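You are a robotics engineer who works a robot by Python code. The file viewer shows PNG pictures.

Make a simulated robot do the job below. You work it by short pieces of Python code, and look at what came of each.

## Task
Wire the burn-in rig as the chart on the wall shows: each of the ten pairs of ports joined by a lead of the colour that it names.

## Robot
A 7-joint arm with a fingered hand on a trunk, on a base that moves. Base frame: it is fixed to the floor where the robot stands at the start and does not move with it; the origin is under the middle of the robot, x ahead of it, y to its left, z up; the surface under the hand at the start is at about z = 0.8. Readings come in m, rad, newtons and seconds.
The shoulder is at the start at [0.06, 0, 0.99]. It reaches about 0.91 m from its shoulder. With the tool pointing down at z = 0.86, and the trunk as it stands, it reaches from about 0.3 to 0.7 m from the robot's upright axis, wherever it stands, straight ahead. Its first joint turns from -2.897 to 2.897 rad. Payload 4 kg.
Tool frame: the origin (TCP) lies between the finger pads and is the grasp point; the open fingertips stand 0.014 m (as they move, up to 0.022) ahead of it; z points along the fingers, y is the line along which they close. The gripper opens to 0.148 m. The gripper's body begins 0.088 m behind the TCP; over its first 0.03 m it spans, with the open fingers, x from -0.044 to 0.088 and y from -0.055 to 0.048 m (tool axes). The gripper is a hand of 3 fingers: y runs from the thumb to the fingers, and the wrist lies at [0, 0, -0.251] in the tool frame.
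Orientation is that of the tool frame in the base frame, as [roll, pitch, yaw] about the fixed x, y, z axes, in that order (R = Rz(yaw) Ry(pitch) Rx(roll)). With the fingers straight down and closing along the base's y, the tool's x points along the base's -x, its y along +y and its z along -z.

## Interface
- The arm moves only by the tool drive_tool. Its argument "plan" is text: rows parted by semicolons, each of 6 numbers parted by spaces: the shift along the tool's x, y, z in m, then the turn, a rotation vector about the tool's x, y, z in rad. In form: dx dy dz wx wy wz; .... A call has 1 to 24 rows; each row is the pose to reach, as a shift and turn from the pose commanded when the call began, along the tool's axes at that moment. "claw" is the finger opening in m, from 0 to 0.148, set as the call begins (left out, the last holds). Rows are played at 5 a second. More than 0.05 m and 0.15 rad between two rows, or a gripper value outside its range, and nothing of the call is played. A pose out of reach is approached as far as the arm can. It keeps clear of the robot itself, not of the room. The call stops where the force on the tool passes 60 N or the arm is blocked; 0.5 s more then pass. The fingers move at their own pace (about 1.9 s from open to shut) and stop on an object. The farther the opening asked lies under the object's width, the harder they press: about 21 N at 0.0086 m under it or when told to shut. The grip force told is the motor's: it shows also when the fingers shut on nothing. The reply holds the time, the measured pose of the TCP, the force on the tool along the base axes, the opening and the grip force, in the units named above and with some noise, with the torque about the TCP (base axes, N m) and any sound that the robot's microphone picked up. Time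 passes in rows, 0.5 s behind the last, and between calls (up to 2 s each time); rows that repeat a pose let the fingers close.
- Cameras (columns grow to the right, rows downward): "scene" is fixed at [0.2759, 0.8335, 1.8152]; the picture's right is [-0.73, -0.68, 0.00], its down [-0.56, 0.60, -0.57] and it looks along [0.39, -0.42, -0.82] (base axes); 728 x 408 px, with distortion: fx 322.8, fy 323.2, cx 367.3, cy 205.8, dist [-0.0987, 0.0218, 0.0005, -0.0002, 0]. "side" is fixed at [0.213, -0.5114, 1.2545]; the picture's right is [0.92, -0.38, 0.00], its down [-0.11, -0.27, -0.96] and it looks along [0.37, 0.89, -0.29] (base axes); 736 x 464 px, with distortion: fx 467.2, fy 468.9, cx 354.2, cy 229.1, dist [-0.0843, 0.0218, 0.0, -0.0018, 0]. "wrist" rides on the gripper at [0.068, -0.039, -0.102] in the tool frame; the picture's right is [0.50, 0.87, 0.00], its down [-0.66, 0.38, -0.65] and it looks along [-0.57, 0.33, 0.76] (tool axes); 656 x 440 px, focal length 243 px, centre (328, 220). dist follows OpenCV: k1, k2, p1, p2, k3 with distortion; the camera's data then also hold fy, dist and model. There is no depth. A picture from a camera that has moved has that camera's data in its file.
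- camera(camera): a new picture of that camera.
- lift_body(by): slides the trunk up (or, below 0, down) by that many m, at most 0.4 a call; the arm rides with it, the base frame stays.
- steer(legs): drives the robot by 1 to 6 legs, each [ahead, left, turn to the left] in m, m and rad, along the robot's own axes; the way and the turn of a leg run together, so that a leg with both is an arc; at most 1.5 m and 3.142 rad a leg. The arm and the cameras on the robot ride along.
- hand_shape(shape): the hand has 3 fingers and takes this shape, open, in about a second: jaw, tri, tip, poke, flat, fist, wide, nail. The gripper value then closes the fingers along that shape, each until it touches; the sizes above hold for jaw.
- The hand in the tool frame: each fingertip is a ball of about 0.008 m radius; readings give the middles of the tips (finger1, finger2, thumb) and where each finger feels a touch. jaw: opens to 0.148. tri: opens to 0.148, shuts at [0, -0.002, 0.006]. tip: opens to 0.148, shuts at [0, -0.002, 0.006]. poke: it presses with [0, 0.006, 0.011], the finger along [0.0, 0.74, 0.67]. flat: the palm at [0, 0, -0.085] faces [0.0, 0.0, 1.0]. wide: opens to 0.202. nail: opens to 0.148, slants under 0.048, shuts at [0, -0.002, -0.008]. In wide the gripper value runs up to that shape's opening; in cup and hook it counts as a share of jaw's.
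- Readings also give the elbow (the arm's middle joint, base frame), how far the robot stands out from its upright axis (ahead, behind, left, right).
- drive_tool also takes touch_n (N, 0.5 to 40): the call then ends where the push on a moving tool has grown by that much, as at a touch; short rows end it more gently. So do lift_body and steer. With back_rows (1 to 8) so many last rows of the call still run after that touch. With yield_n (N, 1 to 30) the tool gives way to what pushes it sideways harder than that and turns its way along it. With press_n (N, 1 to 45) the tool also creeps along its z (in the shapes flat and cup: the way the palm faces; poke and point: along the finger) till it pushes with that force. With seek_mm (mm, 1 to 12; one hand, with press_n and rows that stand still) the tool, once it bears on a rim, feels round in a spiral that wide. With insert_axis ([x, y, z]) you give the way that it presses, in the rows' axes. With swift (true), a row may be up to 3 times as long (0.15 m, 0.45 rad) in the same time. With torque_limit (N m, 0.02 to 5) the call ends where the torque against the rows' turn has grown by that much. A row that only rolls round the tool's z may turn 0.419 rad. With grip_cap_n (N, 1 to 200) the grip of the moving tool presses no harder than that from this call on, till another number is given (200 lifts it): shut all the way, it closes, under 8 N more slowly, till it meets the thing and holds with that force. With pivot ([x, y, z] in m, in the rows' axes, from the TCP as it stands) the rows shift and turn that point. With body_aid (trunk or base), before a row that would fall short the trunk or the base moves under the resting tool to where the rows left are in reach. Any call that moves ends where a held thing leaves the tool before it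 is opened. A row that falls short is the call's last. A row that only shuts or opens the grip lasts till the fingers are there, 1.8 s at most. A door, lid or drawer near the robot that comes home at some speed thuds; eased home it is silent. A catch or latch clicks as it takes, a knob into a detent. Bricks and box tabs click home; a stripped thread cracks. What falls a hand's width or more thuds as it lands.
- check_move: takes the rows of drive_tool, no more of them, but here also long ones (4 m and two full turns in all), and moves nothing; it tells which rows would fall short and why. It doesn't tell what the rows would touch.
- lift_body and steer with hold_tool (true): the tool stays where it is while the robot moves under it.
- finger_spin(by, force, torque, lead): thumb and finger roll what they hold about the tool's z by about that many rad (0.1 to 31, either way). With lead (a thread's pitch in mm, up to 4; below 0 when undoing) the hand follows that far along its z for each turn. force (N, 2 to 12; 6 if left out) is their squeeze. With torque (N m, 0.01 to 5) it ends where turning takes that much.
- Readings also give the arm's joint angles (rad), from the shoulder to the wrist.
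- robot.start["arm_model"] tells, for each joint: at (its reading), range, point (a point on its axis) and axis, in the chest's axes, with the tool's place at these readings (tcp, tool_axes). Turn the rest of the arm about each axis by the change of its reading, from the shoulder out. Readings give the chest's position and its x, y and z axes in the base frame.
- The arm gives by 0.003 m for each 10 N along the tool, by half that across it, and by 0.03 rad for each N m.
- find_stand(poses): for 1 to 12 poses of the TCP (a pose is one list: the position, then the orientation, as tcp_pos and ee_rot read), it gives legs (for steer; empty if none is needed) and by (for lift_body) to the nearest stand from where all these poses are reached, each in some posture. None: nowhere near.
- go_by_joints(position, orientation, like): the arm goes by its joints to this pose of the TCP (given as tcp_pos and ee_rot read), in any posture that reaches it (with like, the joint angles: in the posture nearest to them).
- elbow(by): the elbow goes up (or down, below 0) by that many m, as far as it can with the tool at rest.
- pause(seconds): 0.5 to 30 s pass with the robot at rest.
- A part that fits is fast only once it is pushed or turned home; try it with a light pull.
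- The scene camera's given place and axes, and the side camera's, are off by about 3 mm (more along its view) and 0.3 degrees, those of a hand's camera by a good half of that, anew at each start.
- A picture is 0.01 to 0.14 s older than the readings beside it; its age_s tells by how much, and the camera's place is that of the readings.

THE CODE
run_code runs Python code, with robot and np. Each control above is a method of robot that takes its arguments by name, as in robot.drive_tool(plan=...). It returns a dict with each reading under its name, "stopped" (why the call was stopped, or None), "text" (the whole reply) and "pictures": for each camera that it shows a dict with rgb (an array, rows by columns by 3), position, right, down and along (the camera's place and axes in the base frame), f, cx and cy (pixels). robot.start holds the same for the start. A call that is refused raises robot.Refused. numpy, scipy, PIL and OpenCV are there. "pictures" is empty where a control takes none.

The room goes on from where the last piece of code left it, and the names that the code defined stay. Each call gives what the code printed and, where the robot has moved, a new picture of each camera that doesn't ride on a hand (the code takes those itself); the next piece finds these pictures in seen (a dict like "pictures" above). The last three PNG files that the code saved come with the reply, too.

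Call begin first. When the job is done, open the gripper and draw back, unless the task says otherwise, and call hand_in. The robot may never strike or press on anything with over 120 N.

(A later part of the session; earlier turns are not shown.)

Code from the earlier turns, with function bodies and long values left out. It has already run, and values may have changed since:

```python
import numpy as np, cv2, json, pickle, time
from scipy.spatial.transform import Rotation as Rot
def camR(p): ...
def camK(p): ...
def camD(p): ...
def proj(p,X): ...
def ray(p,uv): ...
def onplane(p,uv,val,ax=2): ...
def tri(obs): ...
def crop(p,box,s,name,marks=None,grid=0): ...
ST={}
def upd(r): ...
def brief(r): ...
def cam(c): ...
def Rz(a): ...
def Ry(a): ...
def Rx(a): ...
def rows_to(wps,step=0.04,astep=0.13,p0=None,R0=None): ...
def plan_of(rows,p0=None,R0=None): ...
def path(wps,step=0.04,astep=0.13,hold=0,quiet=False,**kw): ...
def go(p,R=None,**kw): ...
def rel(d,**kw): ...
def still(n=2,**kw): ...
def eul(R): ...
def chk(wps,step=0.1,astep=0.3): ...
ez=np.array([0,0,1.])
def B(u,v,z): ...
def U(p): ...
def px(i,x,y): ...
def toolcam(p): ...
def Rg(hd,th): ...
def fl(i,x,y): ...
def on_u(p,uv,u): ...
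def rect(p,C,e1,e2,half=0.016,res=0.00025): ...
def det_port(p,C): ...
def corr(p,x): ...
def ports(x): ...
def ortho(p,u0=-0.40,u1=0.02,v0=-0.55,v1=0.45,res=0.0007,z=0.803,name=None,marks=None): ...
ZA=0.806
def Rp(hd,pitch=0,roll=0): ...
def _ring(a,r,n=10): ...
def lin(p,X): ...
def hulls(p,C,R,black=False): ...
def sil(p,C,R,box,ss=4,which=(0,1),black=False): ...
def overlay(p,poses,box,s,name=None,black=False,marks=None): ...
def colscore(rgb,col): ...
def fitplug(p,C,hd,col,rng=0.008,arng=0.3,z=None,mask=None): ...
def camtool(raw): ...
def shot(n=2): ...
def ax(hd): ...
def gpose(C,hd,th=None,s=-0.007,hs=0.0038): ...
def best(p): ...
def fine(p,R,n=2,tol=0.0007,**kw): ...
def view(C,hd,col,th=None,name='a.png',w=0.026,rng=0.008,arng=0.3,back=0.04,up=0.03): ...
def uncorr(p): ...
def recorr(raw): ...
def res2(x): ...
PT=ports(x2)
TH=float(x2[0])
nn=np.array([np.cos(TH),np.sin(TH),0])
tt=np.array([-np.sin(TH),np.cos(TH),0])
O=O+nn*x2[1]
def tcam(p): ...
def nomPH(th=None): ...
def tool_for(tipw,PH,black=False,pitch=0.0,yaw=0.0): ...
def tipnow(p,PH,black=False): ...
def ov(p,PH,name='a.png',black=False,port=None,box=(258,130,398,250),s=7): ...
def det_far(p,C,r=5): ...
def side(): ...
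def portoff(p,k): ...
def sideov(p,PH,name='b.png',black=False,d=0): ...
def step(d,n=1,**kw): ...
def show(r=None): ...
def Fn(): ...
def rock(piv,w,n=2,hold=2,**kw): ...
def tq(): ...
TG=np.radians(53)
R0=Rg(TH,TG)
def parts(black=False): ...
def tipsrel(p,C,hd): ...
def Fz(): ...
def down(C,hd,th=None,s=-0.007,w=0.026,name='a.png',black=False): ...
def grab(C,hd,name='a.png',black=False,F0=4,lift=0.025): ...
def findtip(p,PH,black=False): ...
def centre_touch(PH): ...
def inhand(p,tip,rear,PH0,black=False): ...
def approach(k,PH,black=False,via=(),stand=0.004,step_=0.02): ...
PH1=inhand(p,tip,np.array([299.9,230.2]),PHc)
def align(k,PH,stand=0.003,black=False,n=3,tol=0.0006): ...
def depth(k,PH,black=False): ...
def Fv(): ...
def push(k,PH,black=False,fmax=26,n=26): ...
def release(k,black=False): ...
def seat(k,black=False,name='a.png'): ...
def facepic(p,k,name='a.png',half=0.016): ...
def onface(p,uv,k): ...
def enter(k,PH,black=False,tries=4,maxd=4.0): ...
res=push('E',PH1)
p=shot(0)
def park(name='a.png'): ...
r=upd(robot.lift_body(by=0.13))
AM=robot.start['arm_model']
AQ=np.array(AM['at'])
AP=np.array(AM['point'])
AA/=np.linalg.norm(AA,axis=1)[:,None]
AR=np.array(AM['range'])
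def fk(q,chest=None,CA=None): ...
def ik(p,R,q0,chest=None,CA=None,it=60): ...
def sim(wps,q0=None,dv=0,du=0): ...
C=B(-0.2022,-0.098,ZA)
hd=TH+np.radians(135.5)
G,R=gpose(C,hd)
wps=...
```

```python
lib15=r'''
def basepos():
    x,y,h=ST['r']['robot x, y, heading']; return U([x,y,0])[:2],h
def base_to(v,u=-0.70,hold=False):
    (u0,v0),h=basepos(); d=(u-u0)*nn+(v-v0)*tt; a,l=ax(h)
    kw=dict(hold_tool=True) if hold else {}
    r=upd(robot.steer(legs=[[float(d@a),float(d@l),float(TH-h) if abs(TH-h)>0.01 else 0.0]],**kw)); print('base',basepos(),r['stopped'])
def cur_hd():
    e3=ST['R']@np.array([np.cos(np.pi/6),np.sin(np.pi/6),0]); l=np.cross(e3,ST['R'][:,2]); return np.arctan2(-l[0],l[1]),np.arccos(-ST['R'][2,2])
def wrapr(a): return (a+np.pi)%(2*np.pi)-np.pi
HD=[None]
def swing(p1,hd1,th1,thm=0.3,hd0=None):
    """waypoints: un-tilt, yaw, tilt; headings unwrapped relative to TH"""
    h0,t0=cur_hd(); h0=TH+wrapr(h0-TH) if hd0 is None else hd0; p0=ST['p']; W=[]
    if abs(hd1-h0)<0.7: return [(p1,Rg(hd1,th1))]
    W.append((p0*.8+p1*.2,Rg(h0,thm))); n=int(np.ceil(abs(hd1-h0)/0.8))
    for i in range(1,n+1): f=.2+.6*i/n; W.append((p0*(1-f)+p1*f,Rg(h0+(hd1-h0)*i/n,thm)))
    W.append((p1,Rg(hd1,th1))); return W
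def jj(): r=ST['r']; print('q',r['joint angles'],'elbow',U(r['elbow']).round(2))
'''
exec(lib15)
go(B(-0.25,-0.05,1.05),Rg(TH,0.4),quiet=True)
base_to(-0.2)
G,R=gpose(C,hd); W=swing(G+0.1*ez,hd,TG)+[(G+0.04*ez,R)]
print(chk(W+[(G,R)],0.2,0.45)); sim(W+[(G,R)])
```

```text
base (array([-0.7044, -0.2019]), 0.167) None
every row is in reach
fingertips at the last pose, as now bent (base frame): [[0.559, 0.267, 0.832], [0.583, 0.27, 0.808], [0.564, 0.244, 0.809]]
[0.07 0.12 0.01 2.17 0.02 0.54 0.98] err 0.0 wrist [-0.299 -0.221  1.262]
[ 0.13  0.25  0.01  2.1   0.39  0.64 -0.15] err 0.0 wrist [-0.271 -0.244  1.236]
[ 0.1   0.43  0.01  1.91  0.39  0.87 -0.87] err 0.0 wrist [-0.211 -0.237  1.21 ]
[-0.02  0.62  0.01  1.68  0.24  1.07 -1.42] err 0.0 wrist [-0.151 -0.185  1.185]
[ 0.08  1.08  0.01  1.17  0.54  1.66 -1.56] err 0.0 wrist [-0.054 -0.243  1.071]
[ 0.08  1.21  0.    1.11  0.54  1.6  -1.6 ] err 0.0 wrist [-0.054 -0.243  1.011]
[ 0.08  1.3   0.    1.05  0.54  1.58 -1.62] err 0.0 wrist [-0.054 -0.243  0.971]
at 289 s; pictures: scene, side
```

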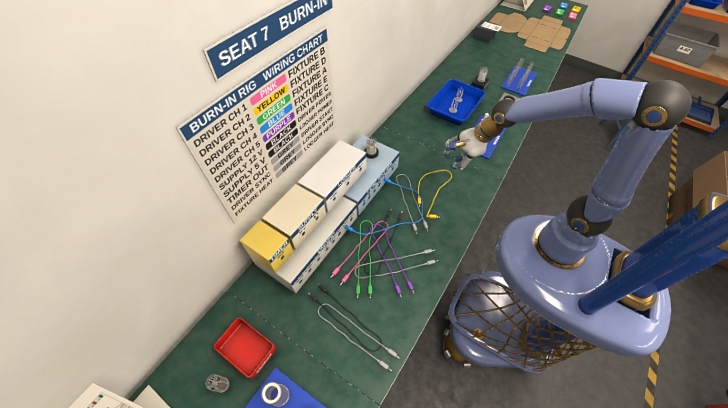

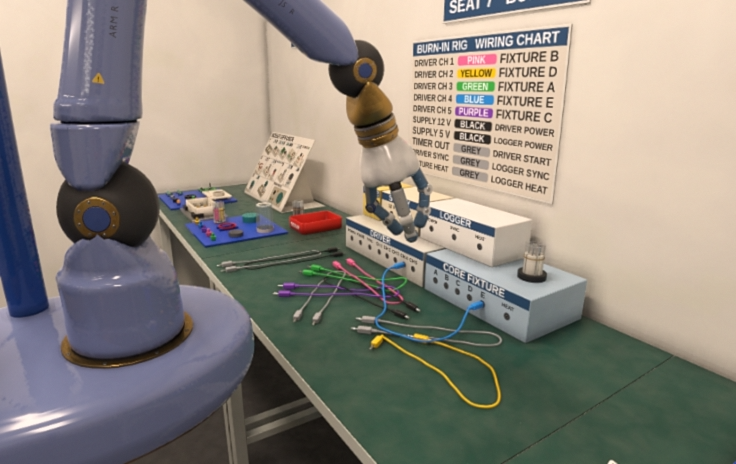

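```python
lib16=r'''
DONE={'CH4':'blue','E':'blue'}
def spheres(w=0.026):
    S_=[]; r=0.008+w/2; dr=r-0.016
    for az in (30,150,270):
        e=np.array([np.cos(np.radians(az)),np.sin(np.radians(az)),0]); J=[(r,.006,.009),(.029+dr*.95,-.011,.009),(.0465+dr*.8,-.04,.011),(.037,-.088,.012)]
        for (r0,z0,a0),(r1,z1,a1) in zip(J[:-1],J[1:]):
            for f in (0,.33,.66): S_.append(list(e*(r0+(r1-r0)*f)+ez*(z0+(z1-z0)*f))+[a0+(a1-a0)*f])
        S_.append(list(e*.03-ez*.105)+[.022])
    for z,a in [(-.125,.04),(-.16,.032),(-.195,.034),(-.225,.035),(-.251,.042)]: S_.append([0,0,z,a])
    S_.append([.073,-.042,-.108,.024]); return np.array(S_)
def obstacles():
    Bx=[((0,-.315,.8),(.2,.338,.893)),((.06,-.185,.89),(.2,.335,.985)),((.05,-.295,.89),(.11,-.235,.985)),((.2,-2,.8),(.4,2,2)),((-.2,.47,.8),(.1,.7,.85)),((-.35,-.9,.8),(.1,-.6,.87))]
    for k in DONE:
        c=U(PT[k]); Bx.append(((c[0]-.036,c[1]-.006,c[2]-.006),(c[0],c[1]+.006,c[2]+.006)))
    return np.array(Bx),['lower','upper','tube','wall','tray','right']+list(DONE)
def clear(p,R,w=0.026,skip=()):
    S_=spheres(w); X=p+S_[:,:3]@R.T; X=np.c_[(X-O)@nn,(X-O)@tt,X[:,2]]; Bx,nm=obstacles()
    D_=np.linalg.norm(np.maximum(np.maximum(Bx[None,:,0]-X[:,None],X[:,None]-Bx[None,:,1]),0),axis=2)-S_[:,3:4]
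    for k in skip:
        if k in nm: D_[:,nm.index(k)]=1
    i,j=np.unravel_index(D_.argmin(),D_.shape); return round(float(D_[i,j]),4),nm[j],int(i)
def pclear(wps,w=0.026,skip=()): return min(clear(p,R,w,skip) for p,R in rows_to(wps,0.015,0.08))
def safe(wps,w=0.026,mn=0.003,skip=(),**kw):
    c=pclear(wps,w,skip)
    if c[0]<mn: raise RuntimeError(f'clearance {c}')
    t=chk(wps,0.2,0.45)
    if not t.startswith('every row'): raise RuntimeError(t)
    r=path(wps,quiet=True,**kw)
    if r['stopped'] or np.linalg.norm(ST['p']-wps[-1][0])>0.008: show(); raise RuntimeError('did not arrive')
    return r
def vpose(C,hd,th=None,back=0.028,up=0.025,lat=0.026):
    G,R=gpose(C,hd,th); a,l=ax(hd); return G-back*a+up*ez-lat*l,R
def view(C,hd,col,th=None,name='a.png',w=0.026,rng=0.008,arng=0.3,pre=(),**kw):
    Pv,R=vpose(C,hd,th,**kw)
    safe(list(pre)+[(Pv,R)],claw=w,hold=1)
    p=shot(); C2,hd2,q,box=fitplug(p,C,hd,col,rng,arng)
    print('fit',U(C2),np.degrees(hd2-TH).round(1),'q',round(q,2))
    overlay(p,[(C2,Rp(hd2))],(188,50,428,230),3.5,name,black=col=='black')
    return C2,hd2,p
def togo(C,hd,col,th=None,h=0.09,**kw):
    th=TG if th is None else th
    Pv,R=vpose(C,hd,th,**{k:v for k,v in kw.items() if k in('back','up','lat')})
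    if ST['p'][2]<0.89: step(ez*(0.9-ST['p'][2]),4)
    return view(C,hd,col,th,pre=swing(Pv+h*ez,hd,th),**kw)
'''
exec(lib16)
C,hd,p=togo(C,hd,'grey'); jj(); print(clear(*gpose(C,hd)))
```

```text
fit [-0.2012 -0.0981  0.806 ] 136.2 q 0.69
q [0.309, 1.475, 0.668, 0.756, -0.047, 1.679, -1.267] elbow [-0.31 -0.28  1.13]
(0.0514, 'lower', 34)
at 296 s; pictures: scene, side, a.png
```

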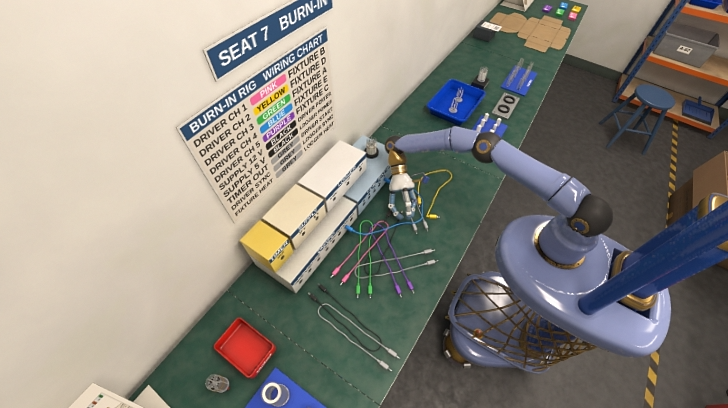

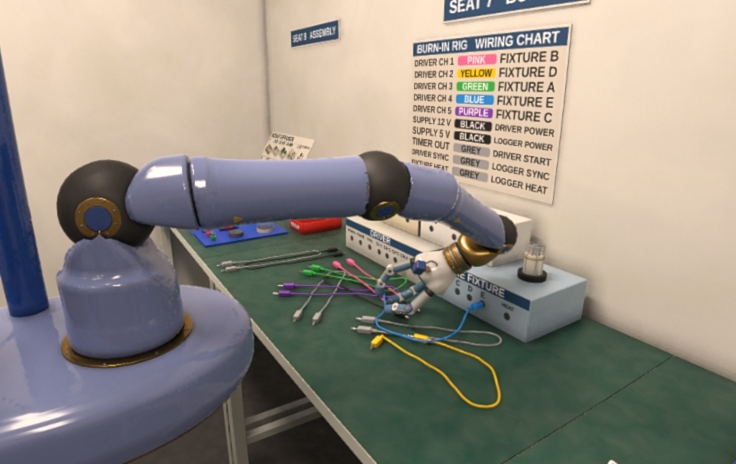

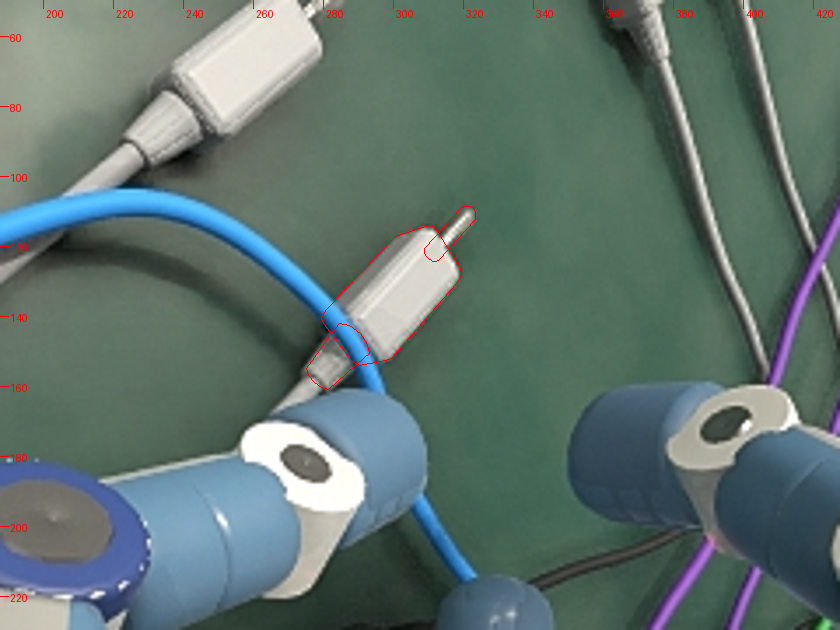

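```python
C=B(-0.2315,-0.1284,ZA); hd=TH+np.radians(136)
C,hd,p=view(C,hd,'grey',name='b.png')
p=down(C,hd,s=-0.008,name='c.png')
```

```text
fit [-0.2319 -0.1282  0.806 ] 136.1 q 0.91
t 303.8 uvz [-0.2281 -0.134   0.8255] F [-0.2 -0.6  0.6] w 0.0256 grip 0.1 stop  {} touch []
[[9.6, 2.1, 33.4], [-8.7, -16.4, 8.0], [-8.9, 19.7, 6.7]]
at 304 s; pictures: scene, side, b.png, c.png
```

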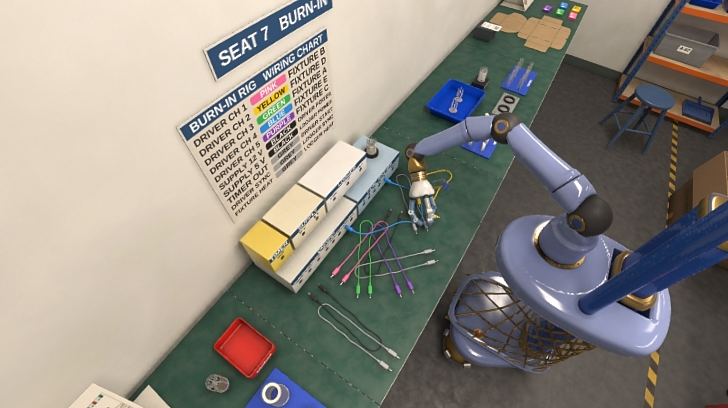

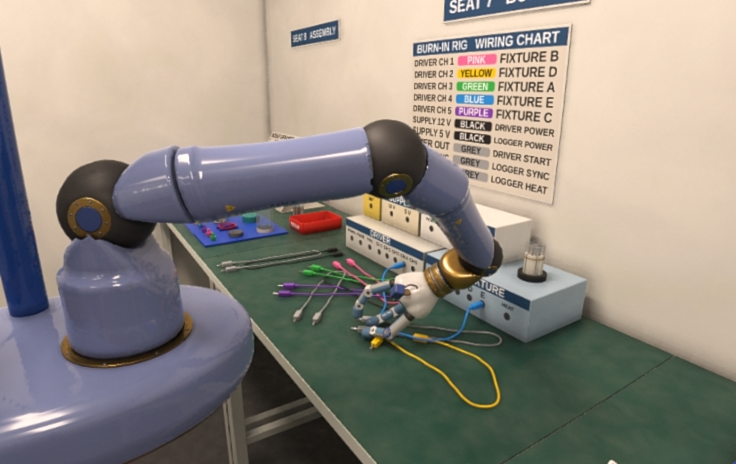

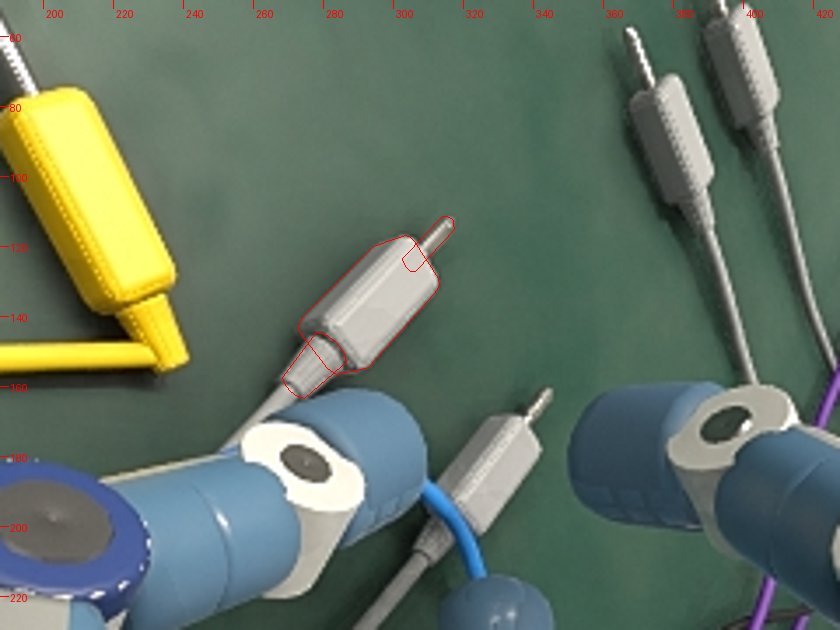

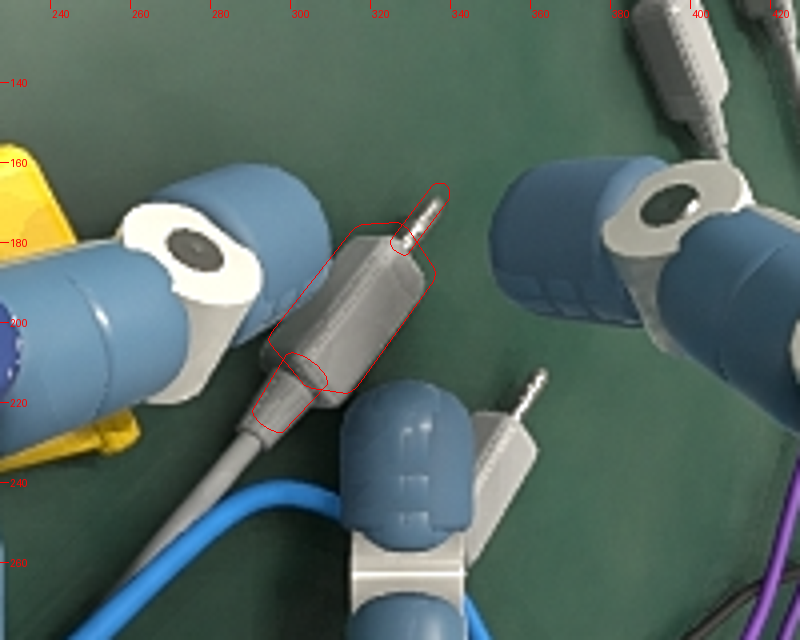

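```python
lib17=r'''
FM=np.zeros((440,656),np.uint8)
cv2.circle(FM,(291,179),20,1,-1); cv2.fillPoly(FM,[np.array([(291,159),(255,170),(0,190),(0,300),(270,222),(300,197)])],1); cv2.circle(FM,(329,231),18,1,-1); FM[231:,311:348]=1; cv2.circle(FM,(367,179),19,1,-1); FM[158:,367:]=1
FM=FM>0
def refit(p,C,hd,col,rng=0.004):
    C2,hd2,q,box=fitplug(p,C,hd,col,rng,0.06,mask=FM); return C2,hd2,q
def down(C,hd,col,th=None,s=-0.008,w=0.026,name='a.png',move=True):
    G,R=gpose(C,hd,th,s=s); a,l=ax(hd)
    if move:
        safe([(G+ez*0.022,R)],claw=w)
        go(G+ez*0.007,R,step=0.004,quiet=True)
    p=shot(); C,hd2,q=refit(p,C,hd,col); G,_=gpose(C,hd,th,s=s); e=G-p['tp']; e[2]=0; print('centre by',(np.array([e@a,e@l])*1e3).round(1),'q',round(q,2),'dyaw',np.degrees(hd2-hd).round(1),'F',Fv())
    if np.linalg.norm(e)>0.005: raise RuntimeError('big offset')
    if np.linalg.norm(e)>0.0005: step(e,1)
    for i in range(9):
        step(-ez*0.0015,1)
        if Fz()>1.5 and any(t is not None for t in ST['r'].get('touch',[])): break
    p=shot(); C,hd,q=refit(p,C,hd2,col,0.002); show(); p['rp']=p['tp']; print(tipsrel(p,C,hd).tolist(),ST['r'].get('touch'))
    overlay(p,[(C,Rp(hd))],(238,130,418,270),4,name,black=col=='black')
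    return C,hd,p
def grab(C,hd,p0,name='a.png',black=False,F0=4,lift=0.025):
    t0=ST['p'].copy(); PH=(p0['tR'].T@(C-p0['tp']),p0['tR'].T@Rp(hd))
    still(2,claw=0.020); dz=0
    for i in range(5):
        if Fz()>F0: break
        step(-ez*0.0012,1); still(2)
    step(-ez*0.002,3,claw=0.0,grip_cap_n=200); still(3); show()
    p=shot(); dz=(ST['p'][2]+p['tp'][2]-t0[2]-p0['tp'][2])/2
    PH=(PH[0]-p0['tR'].T@ez*dz,PH[1])
    step(ez*lift,5); p=shot(); show()
    if 'touch' in ST['r'] and all(t is not None for t in ST['r']['touch']): print('touch',((np.array(ST['r']['touch'])-PH[0])@PH[1]*1000).round(1).tolist())
    PH=centre_touch(PH); tip=findtip(p,PH,black); print('tip',tip)
    PH1=inhand(p,tip,None,PH,black) if tip is not None else PH
    ov(p,PH1,name,black=black,s=5)
    return PH,PH1,p
'''
exec(lib17)
C,hd,p=down(C,hd,'grey',name='c.png',move=False)
```

```text
centre by [-2.4 -1.7] q 0.7 dyaw -0.2 F [-0.5  0.4  0.8]
t 306.6 uvz [-0.2247 -0.135   0.8253] F [-0.5 -0.3  4.4] w 0.0241 grip 0.1 stop  {} touch [0, 0, 1]
[[8.6, -0.1, 32.1], [-9.8, -18.7, 5.7], [-10.3, 18.0, 5.8]] [None, None, [-0.0064, -0.0352, -0.0075]]
at 307 s; pictures: scene, side, c.png
```

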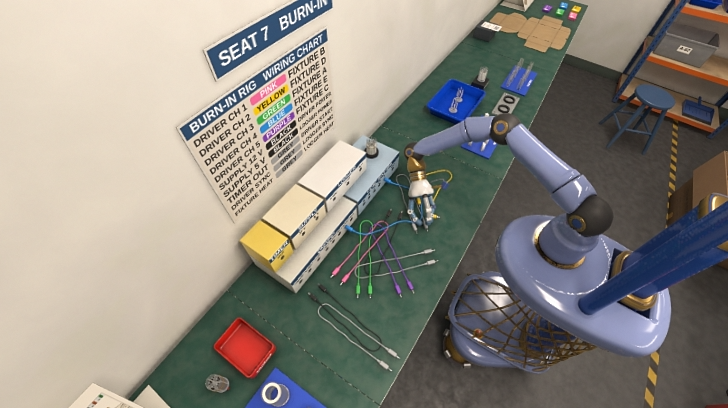

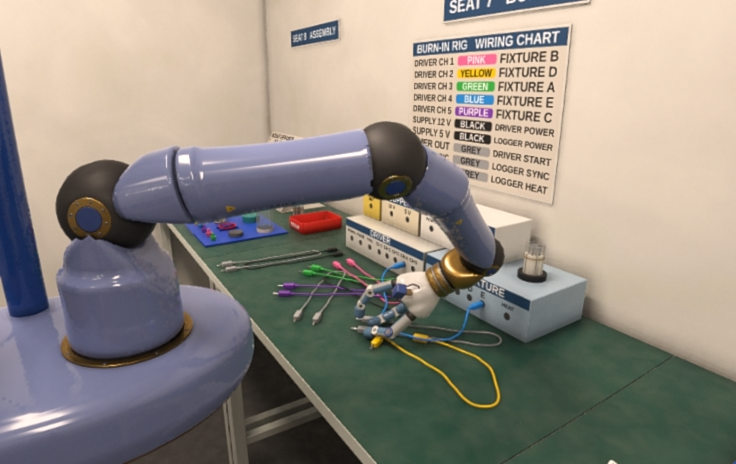

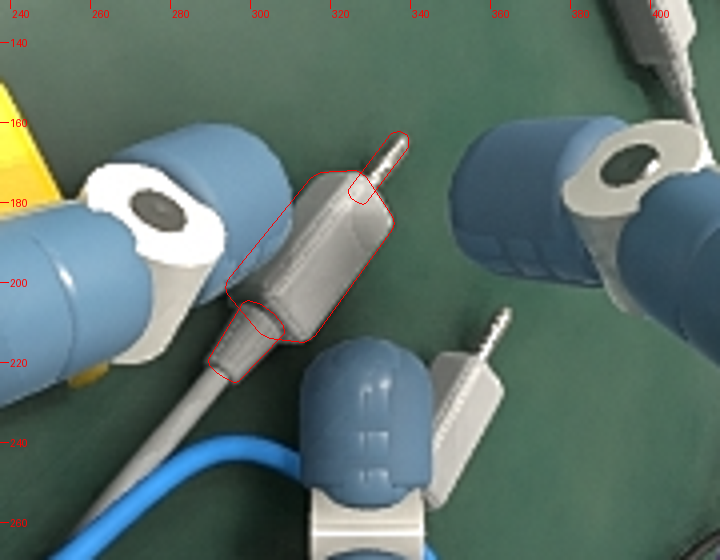

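```python
p0=p
still(2,claw=0.020); step(-ez*0.002,2); show(); print(ST['r'].get('touch'))
step(-ez*0.001,3,claw=0.0); still(3); show(); print(ST['r'].get('touch'))
step(ez*0.03,6); p=shot(); show()
PH=(p0['tR'].T@(C-p0['tp']+0.002*ez),p0['tR'].T@Rp(hd)); ov(p,PH,box=(178,80,478,320),s=3)
```

```text
t 308.4 uvz [-0.2239 -0.1351  0.824 ] F [-2.3  0.2  7.5] w 0.0203 grip 0.0 stop  {} touch [0, 0, 1]
[None, None, [-0.0061, -0.0319, -0.0079]]
t 310.8 uvz [-0.2249 -0.1346  0.8213] F [-0.4 -0.7  4.9] w 0.004 grip 11.1 stop  {} touch [0, 1, 1]
[None, [-0.0076, 0.0053, 0.0069], [-0.0028, -0.006, 0.0069]]
t 312.9 uvz [-0.2256 -0.1348  0.8297] F [-0.  -0.2  0. ] w 0.0 grip 21.0 stop  {} touch []
at 313 s; pictures: scene, side, a.png
```

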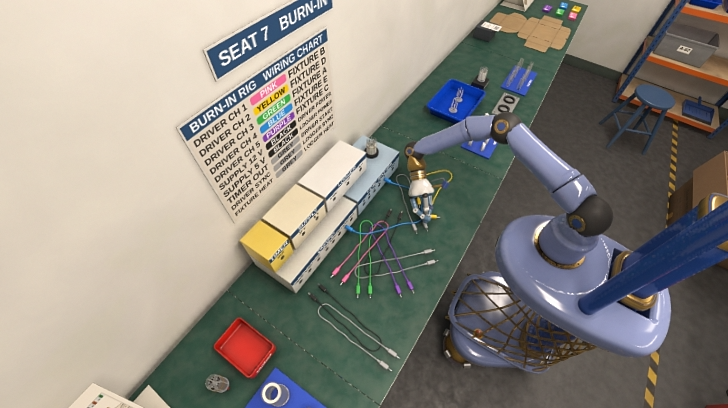

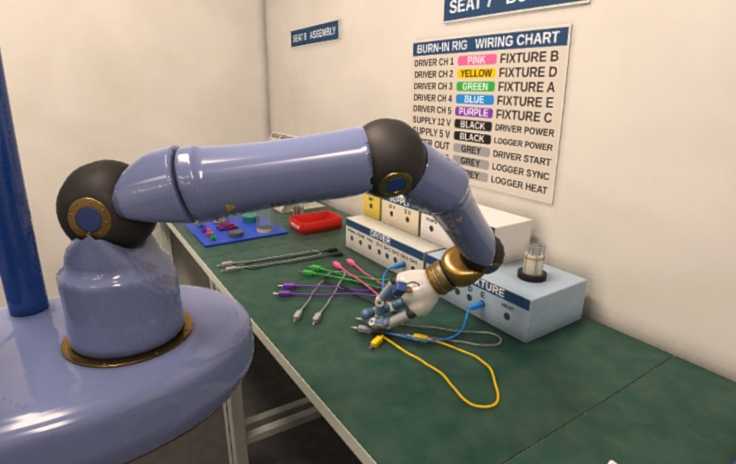

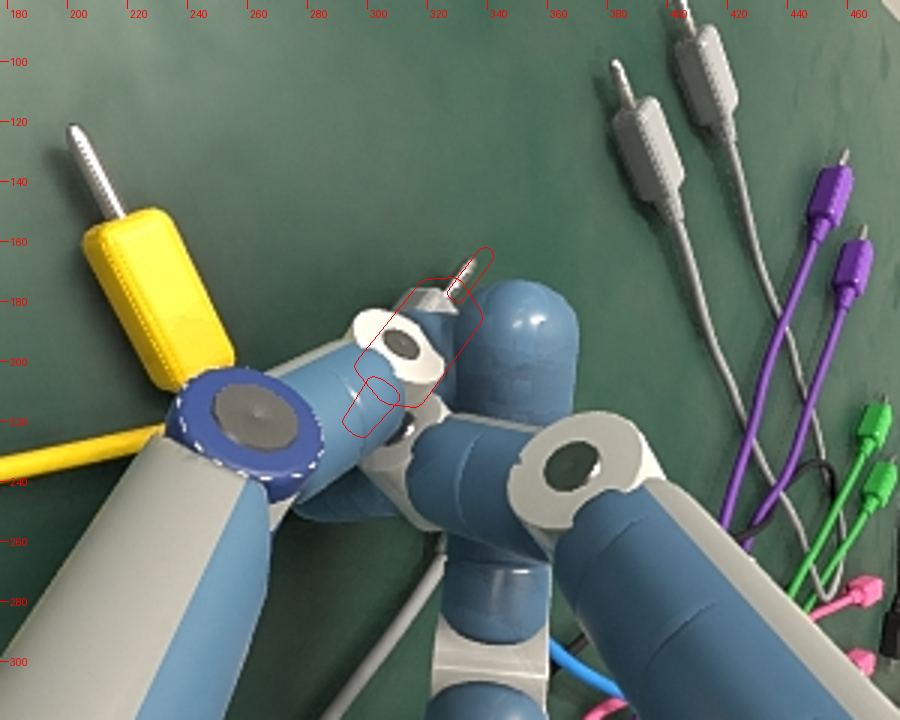

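```python
step(ez*0.025,4); still(4,claw=0.03); show(); print(ST['r']['fingertips'])
a,l=ax(hd); Rn=Rg(hd,np.radians(20))
X=C+0.010*a+0.027*l
safe([(X+ez*0.05,Rn)],claw=0.005,hold=2)
p=shot(); 
Cy,hy,q,box=fitplug(p,B(-0.236,-0.175,ZA),TH+np.radians(-153),'yellow',0.012,0.3); print(U(Cy),np.degrees(hy-TH),q, (Cy-C)@a,(Cy-C)@l)
overlay(p,[(Cy,Rp(hy)),(C,Rp(hd))],(128,80,478,320),3,'a.png')
```

```text
t 317.7 uvz [-0.2249 -0.1335  0.8561] F [ 0.1 -0.   0.2] w 0.0293 grip 0.0 stop  {} touch []
[[0.0201, 0.0106, 0.0055], [-0.0199, 0.0118, 0.006], [-0.0005, -0.0236, 0.006]]
[-0.238  -0.1784  0.806 ] -146.9816426427324 -0.12695192200424188 -0.02834465566265684 0.04055967637547664
at 320 s; pictures: scene, side, a.png
```

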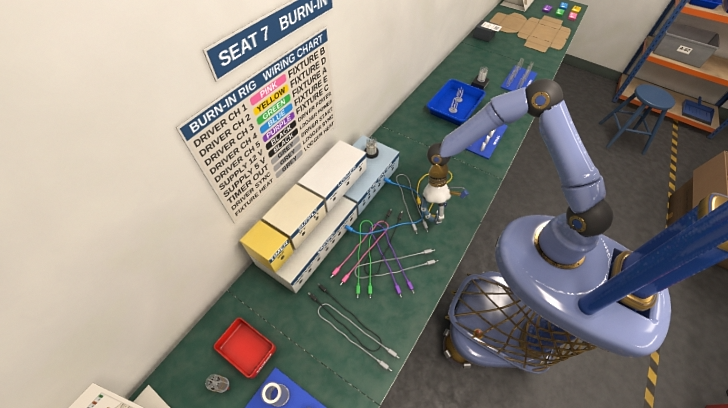

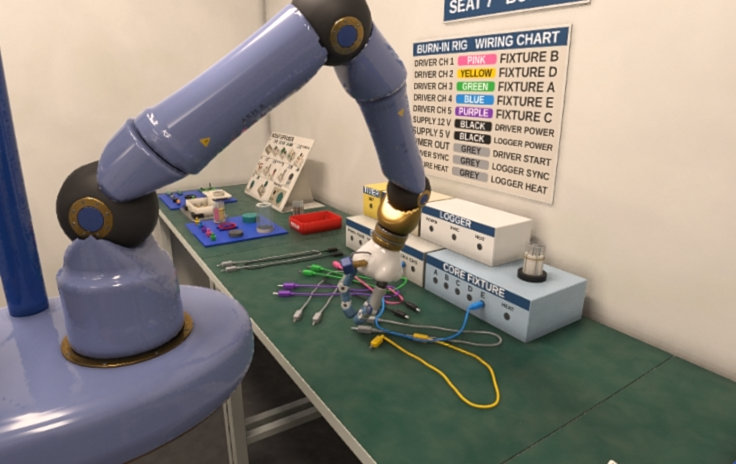

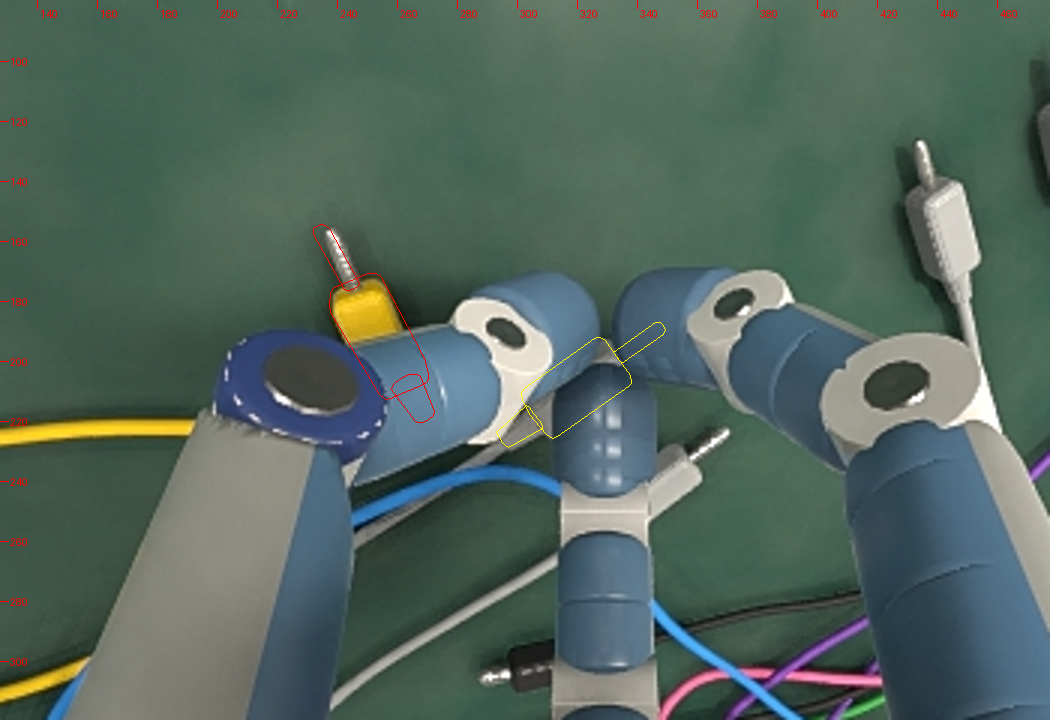

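```python
def lowz(R,w): S_=spheres(w); return ((S_[:,:3]@R.T)[:,2]-S_[:,3]).min()
zt=0.8005-lowz(Rn,0.005)
safe([(B(-0.256,-0.149,zt+0.02),Rn)],w=0.005)
r=go(B(-0.256,-0.149,zt+0.001),Rn,step=0.003,touch_n=4,quiet=True); show()
r=go(B(-0.238,-0.195,zt+0.001),Rn,step=0.005,touch_n=6,quiet=True); show()
step(ez*0.04+0.005*tt,4)
C,hd,p=togo(C,hd,'grey',h=0.03,name='b.png')
C,hd,p=down(C,hd,'grey',name='c.png')
```

```text
t 322.6 uvz [-0.2579 -0.1511  0.8176] F [-0.4  0.8  0.3] w 0.0048 grip 0.1 stop  {} touch [0, 0, 1]
t 324.9 uvz [-0.2375 -0.1948  0.8185] F [-0.8  0.2  0.7] w 0.0059 grip 0.0 stop  {} touch [0, 1, 0]
fit [-0.2292 -0.1261  0.806 ] 136.7 q 0.89
centre by [0.3 1.1] q 0.68 dyaw 1.1 F [ 0.2 -0.3  0.4]
t 336.3 uvz [-0.2254 -0.1331  0.8205] F [0.4 0.  4.3] w 0.0251 grip 0.0 stop  {} touch [0, 0, 1]
[[9.5, 1.1, 27.4], [-7.8, -16.7, 3.1], [-9.2, 18.8, 2.7]] [None, None, [-0.0056, -0.0218, 0.0149]]
at 336 s; pictures: scene, side, b.png, c.png
```

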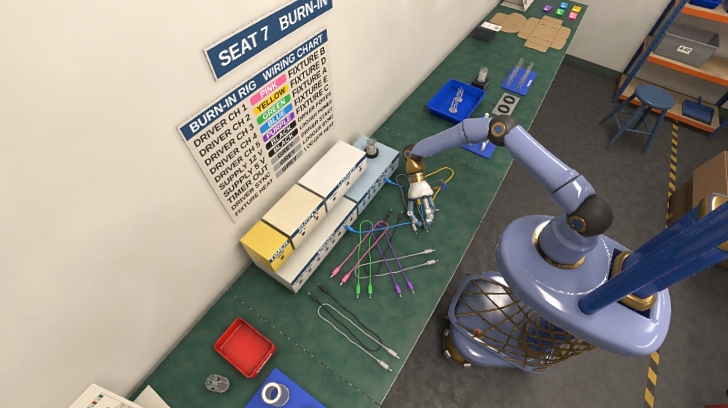

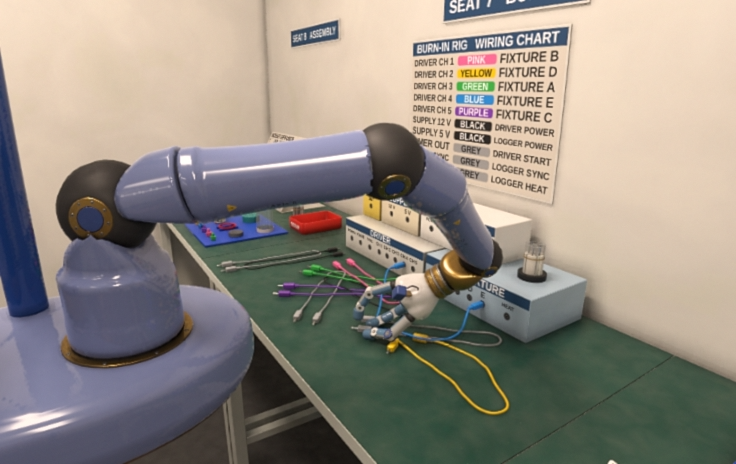

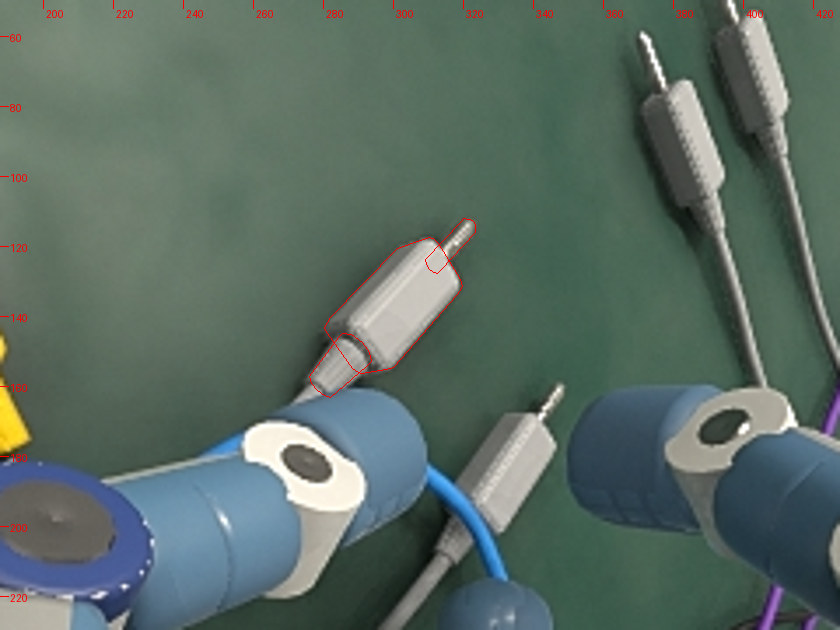

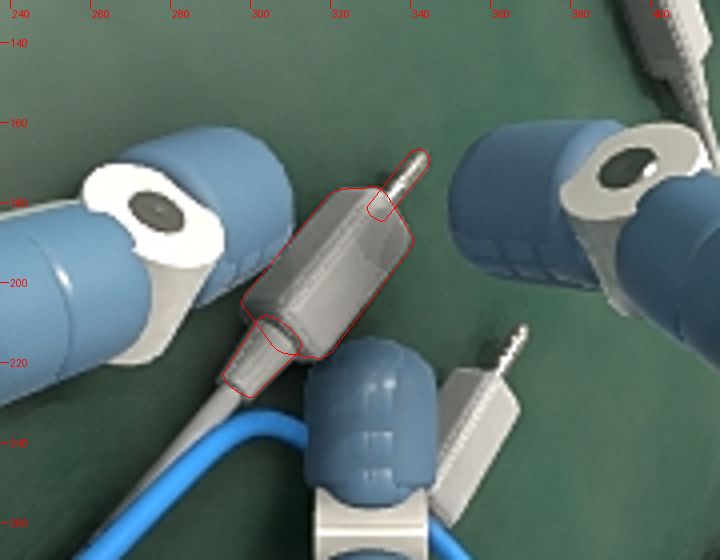

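```python
PH,PH1,p=grab(C,hd,p)
```

```text
t 341.9 uvz [-0.2255 -0.1322  0.816 ] F [ 0.3 -1.  10. ] w 0.0138 grip 21.1 stop  {} touch [1, 1, 1]
t 344.3 uvz [-0.2257 -0.1332  0.8396] F [-0.2  0.3 -0.4] w 0.0121 grip 14.6 stop  {} touch [1, 1, 1]
touch [[-1.6, -2.2, 4.5], [-4.3, -5.7, 4.9], [-6.6, 6.6, 3.0]]
pinch at [-6.   0.4  4. ]
tip [341.2602 162.8027]
inhand mm [ 2.2  0.7 -0.9] yaw,pitch deg [ 4.3 -6.3] res [0.5 0.7 0.  0. ]
at 346 s; pictures: scene, side, a.png
```

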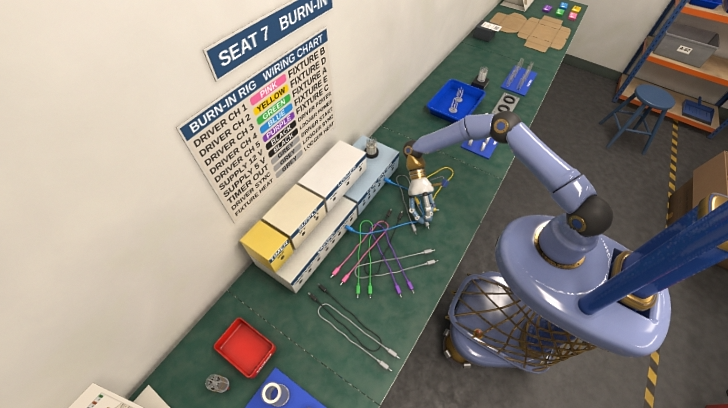

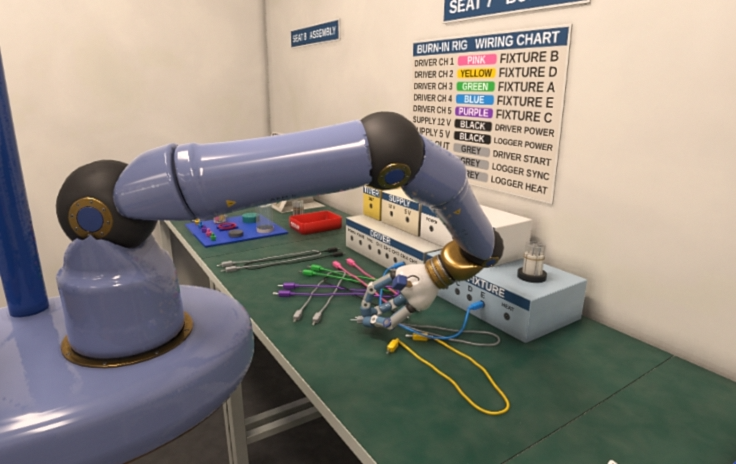

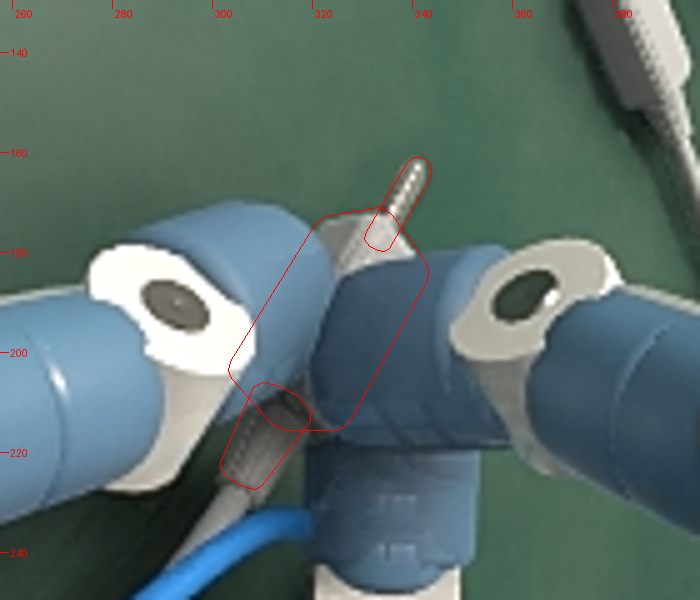

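```python
PH1=inhand(p,np.array([341.2,162.8]),np.array([305,227.]),PH)
a,l=ax(hd)
safe([(ST['p']+0.04*a+0.015*ez,ST['R']),(ST['p']+0.05*a+0.06*ez,ST['R'])],w=0.014,step=0.015)
safe(swing(B(-0.17,-0.22,0.91),TH,TG,thm=0.45),w=0.014,step=0.02,astep=0.1); show(); jj()
p=shot(); ov(p,PH1,box=(128,60,528,380),s=2.5)
crop(cam('side'),(280,220,560,440),4,'b.png')
```

```text
inhand mm [ 1.1  0.6 -0.6] yaw,pitch deg [ 5.5 -5. ] res [ 0.5  0.9 -0.  -0.6]
t 355.4 uvz [-0.1704 -0.2195  0.9106] F [0.1 0.5 0.4] w 0.0094 grip 12.5 stop  {} touch []
q [0.703, 0.71, 0.665, 2.494, 0.168, -0.871, 0.508] elbow [-0.45 -0.34  1.36]
at 356 s; pictures: scene, side, a.png, b.png
```

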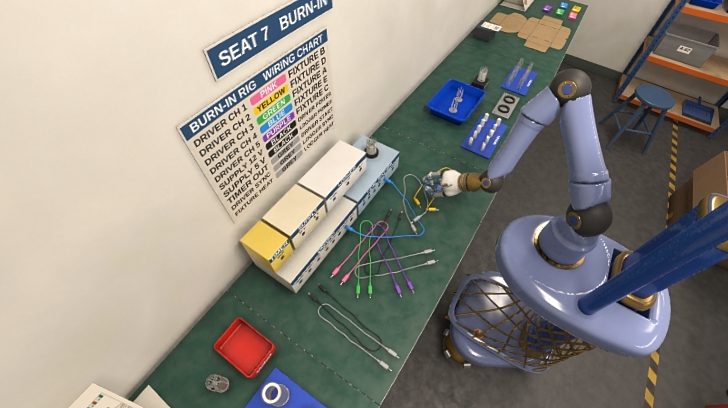

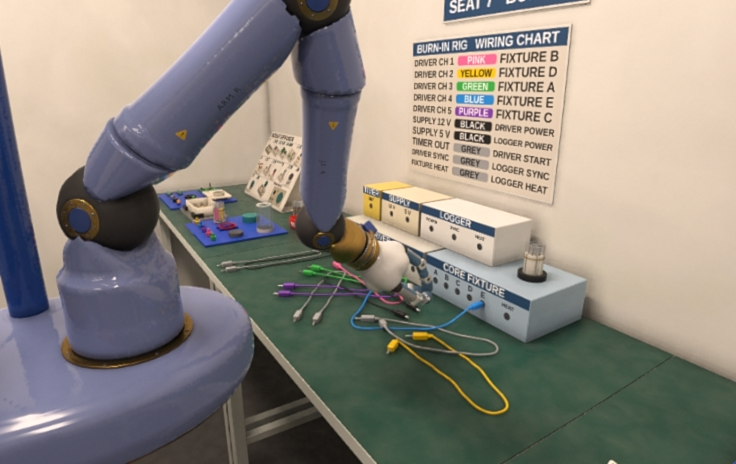

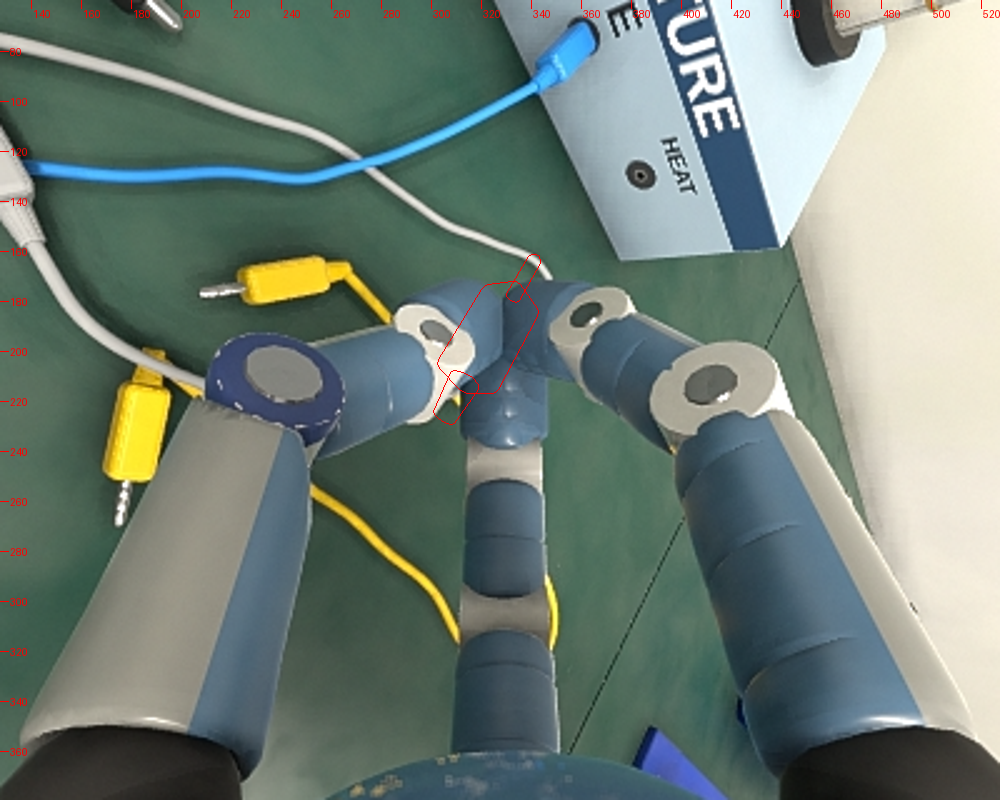

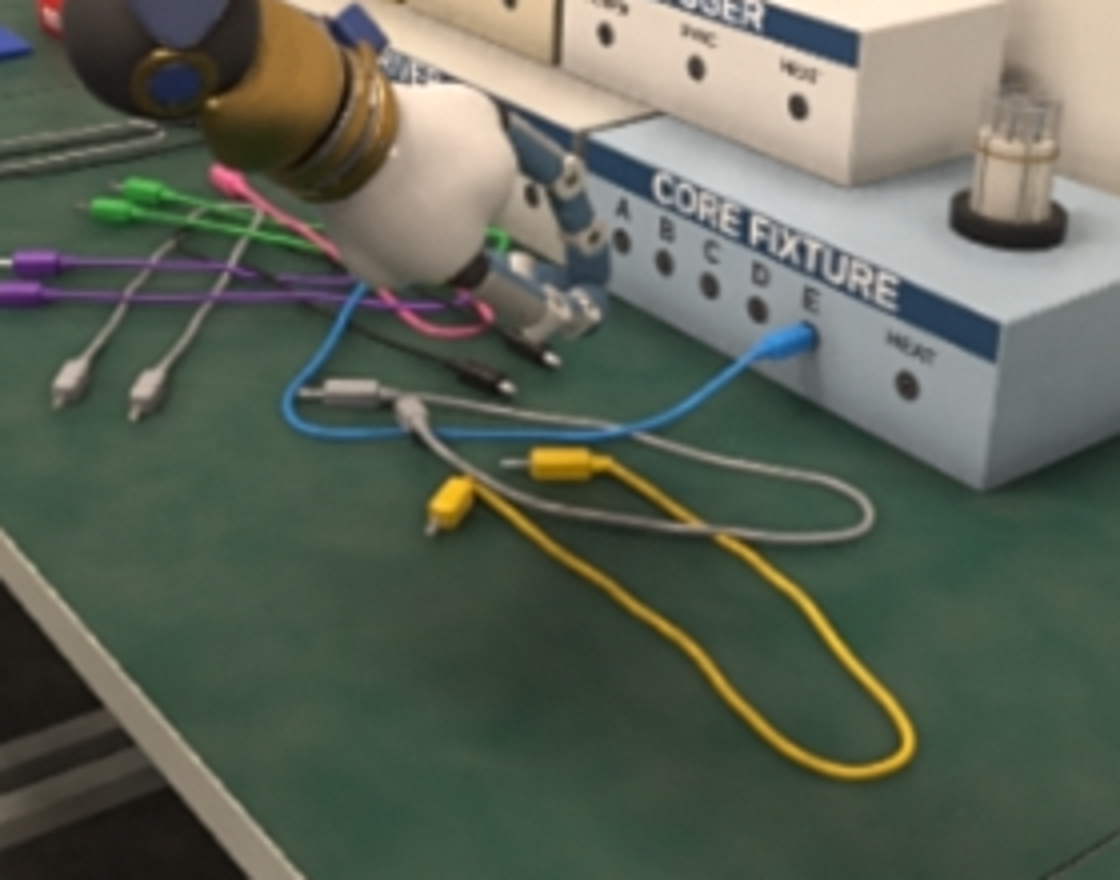

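```python
def over(u,v,z=0.93,name='a.png',half=0.13,res=0.0003):
    Rv=Rg(TH+2*np.pi/3,0)
    if ST['p'][2]<0.89: step(ez*(0.9-ST['p'][2]),4)
    P_=B(u+0.005,v,z)
    safe(swing(B(min(u,-0.2),v,max(z,0.96)),TH+2*np.pi/3,0.0,thm=0.1),claw=0.06,w=0.06)
    safe([(P_,Rv)],claw=0.148,w=0.148,hold=3); p=shot(); ortho(p,u-half*.85,u+half*.85,v-half*1.3,v+half*1.3,res,0.806,name); return p
p=over(-0.19,-0.17)
```

```text
at 364 s; pictures: scene, side, a.png
```

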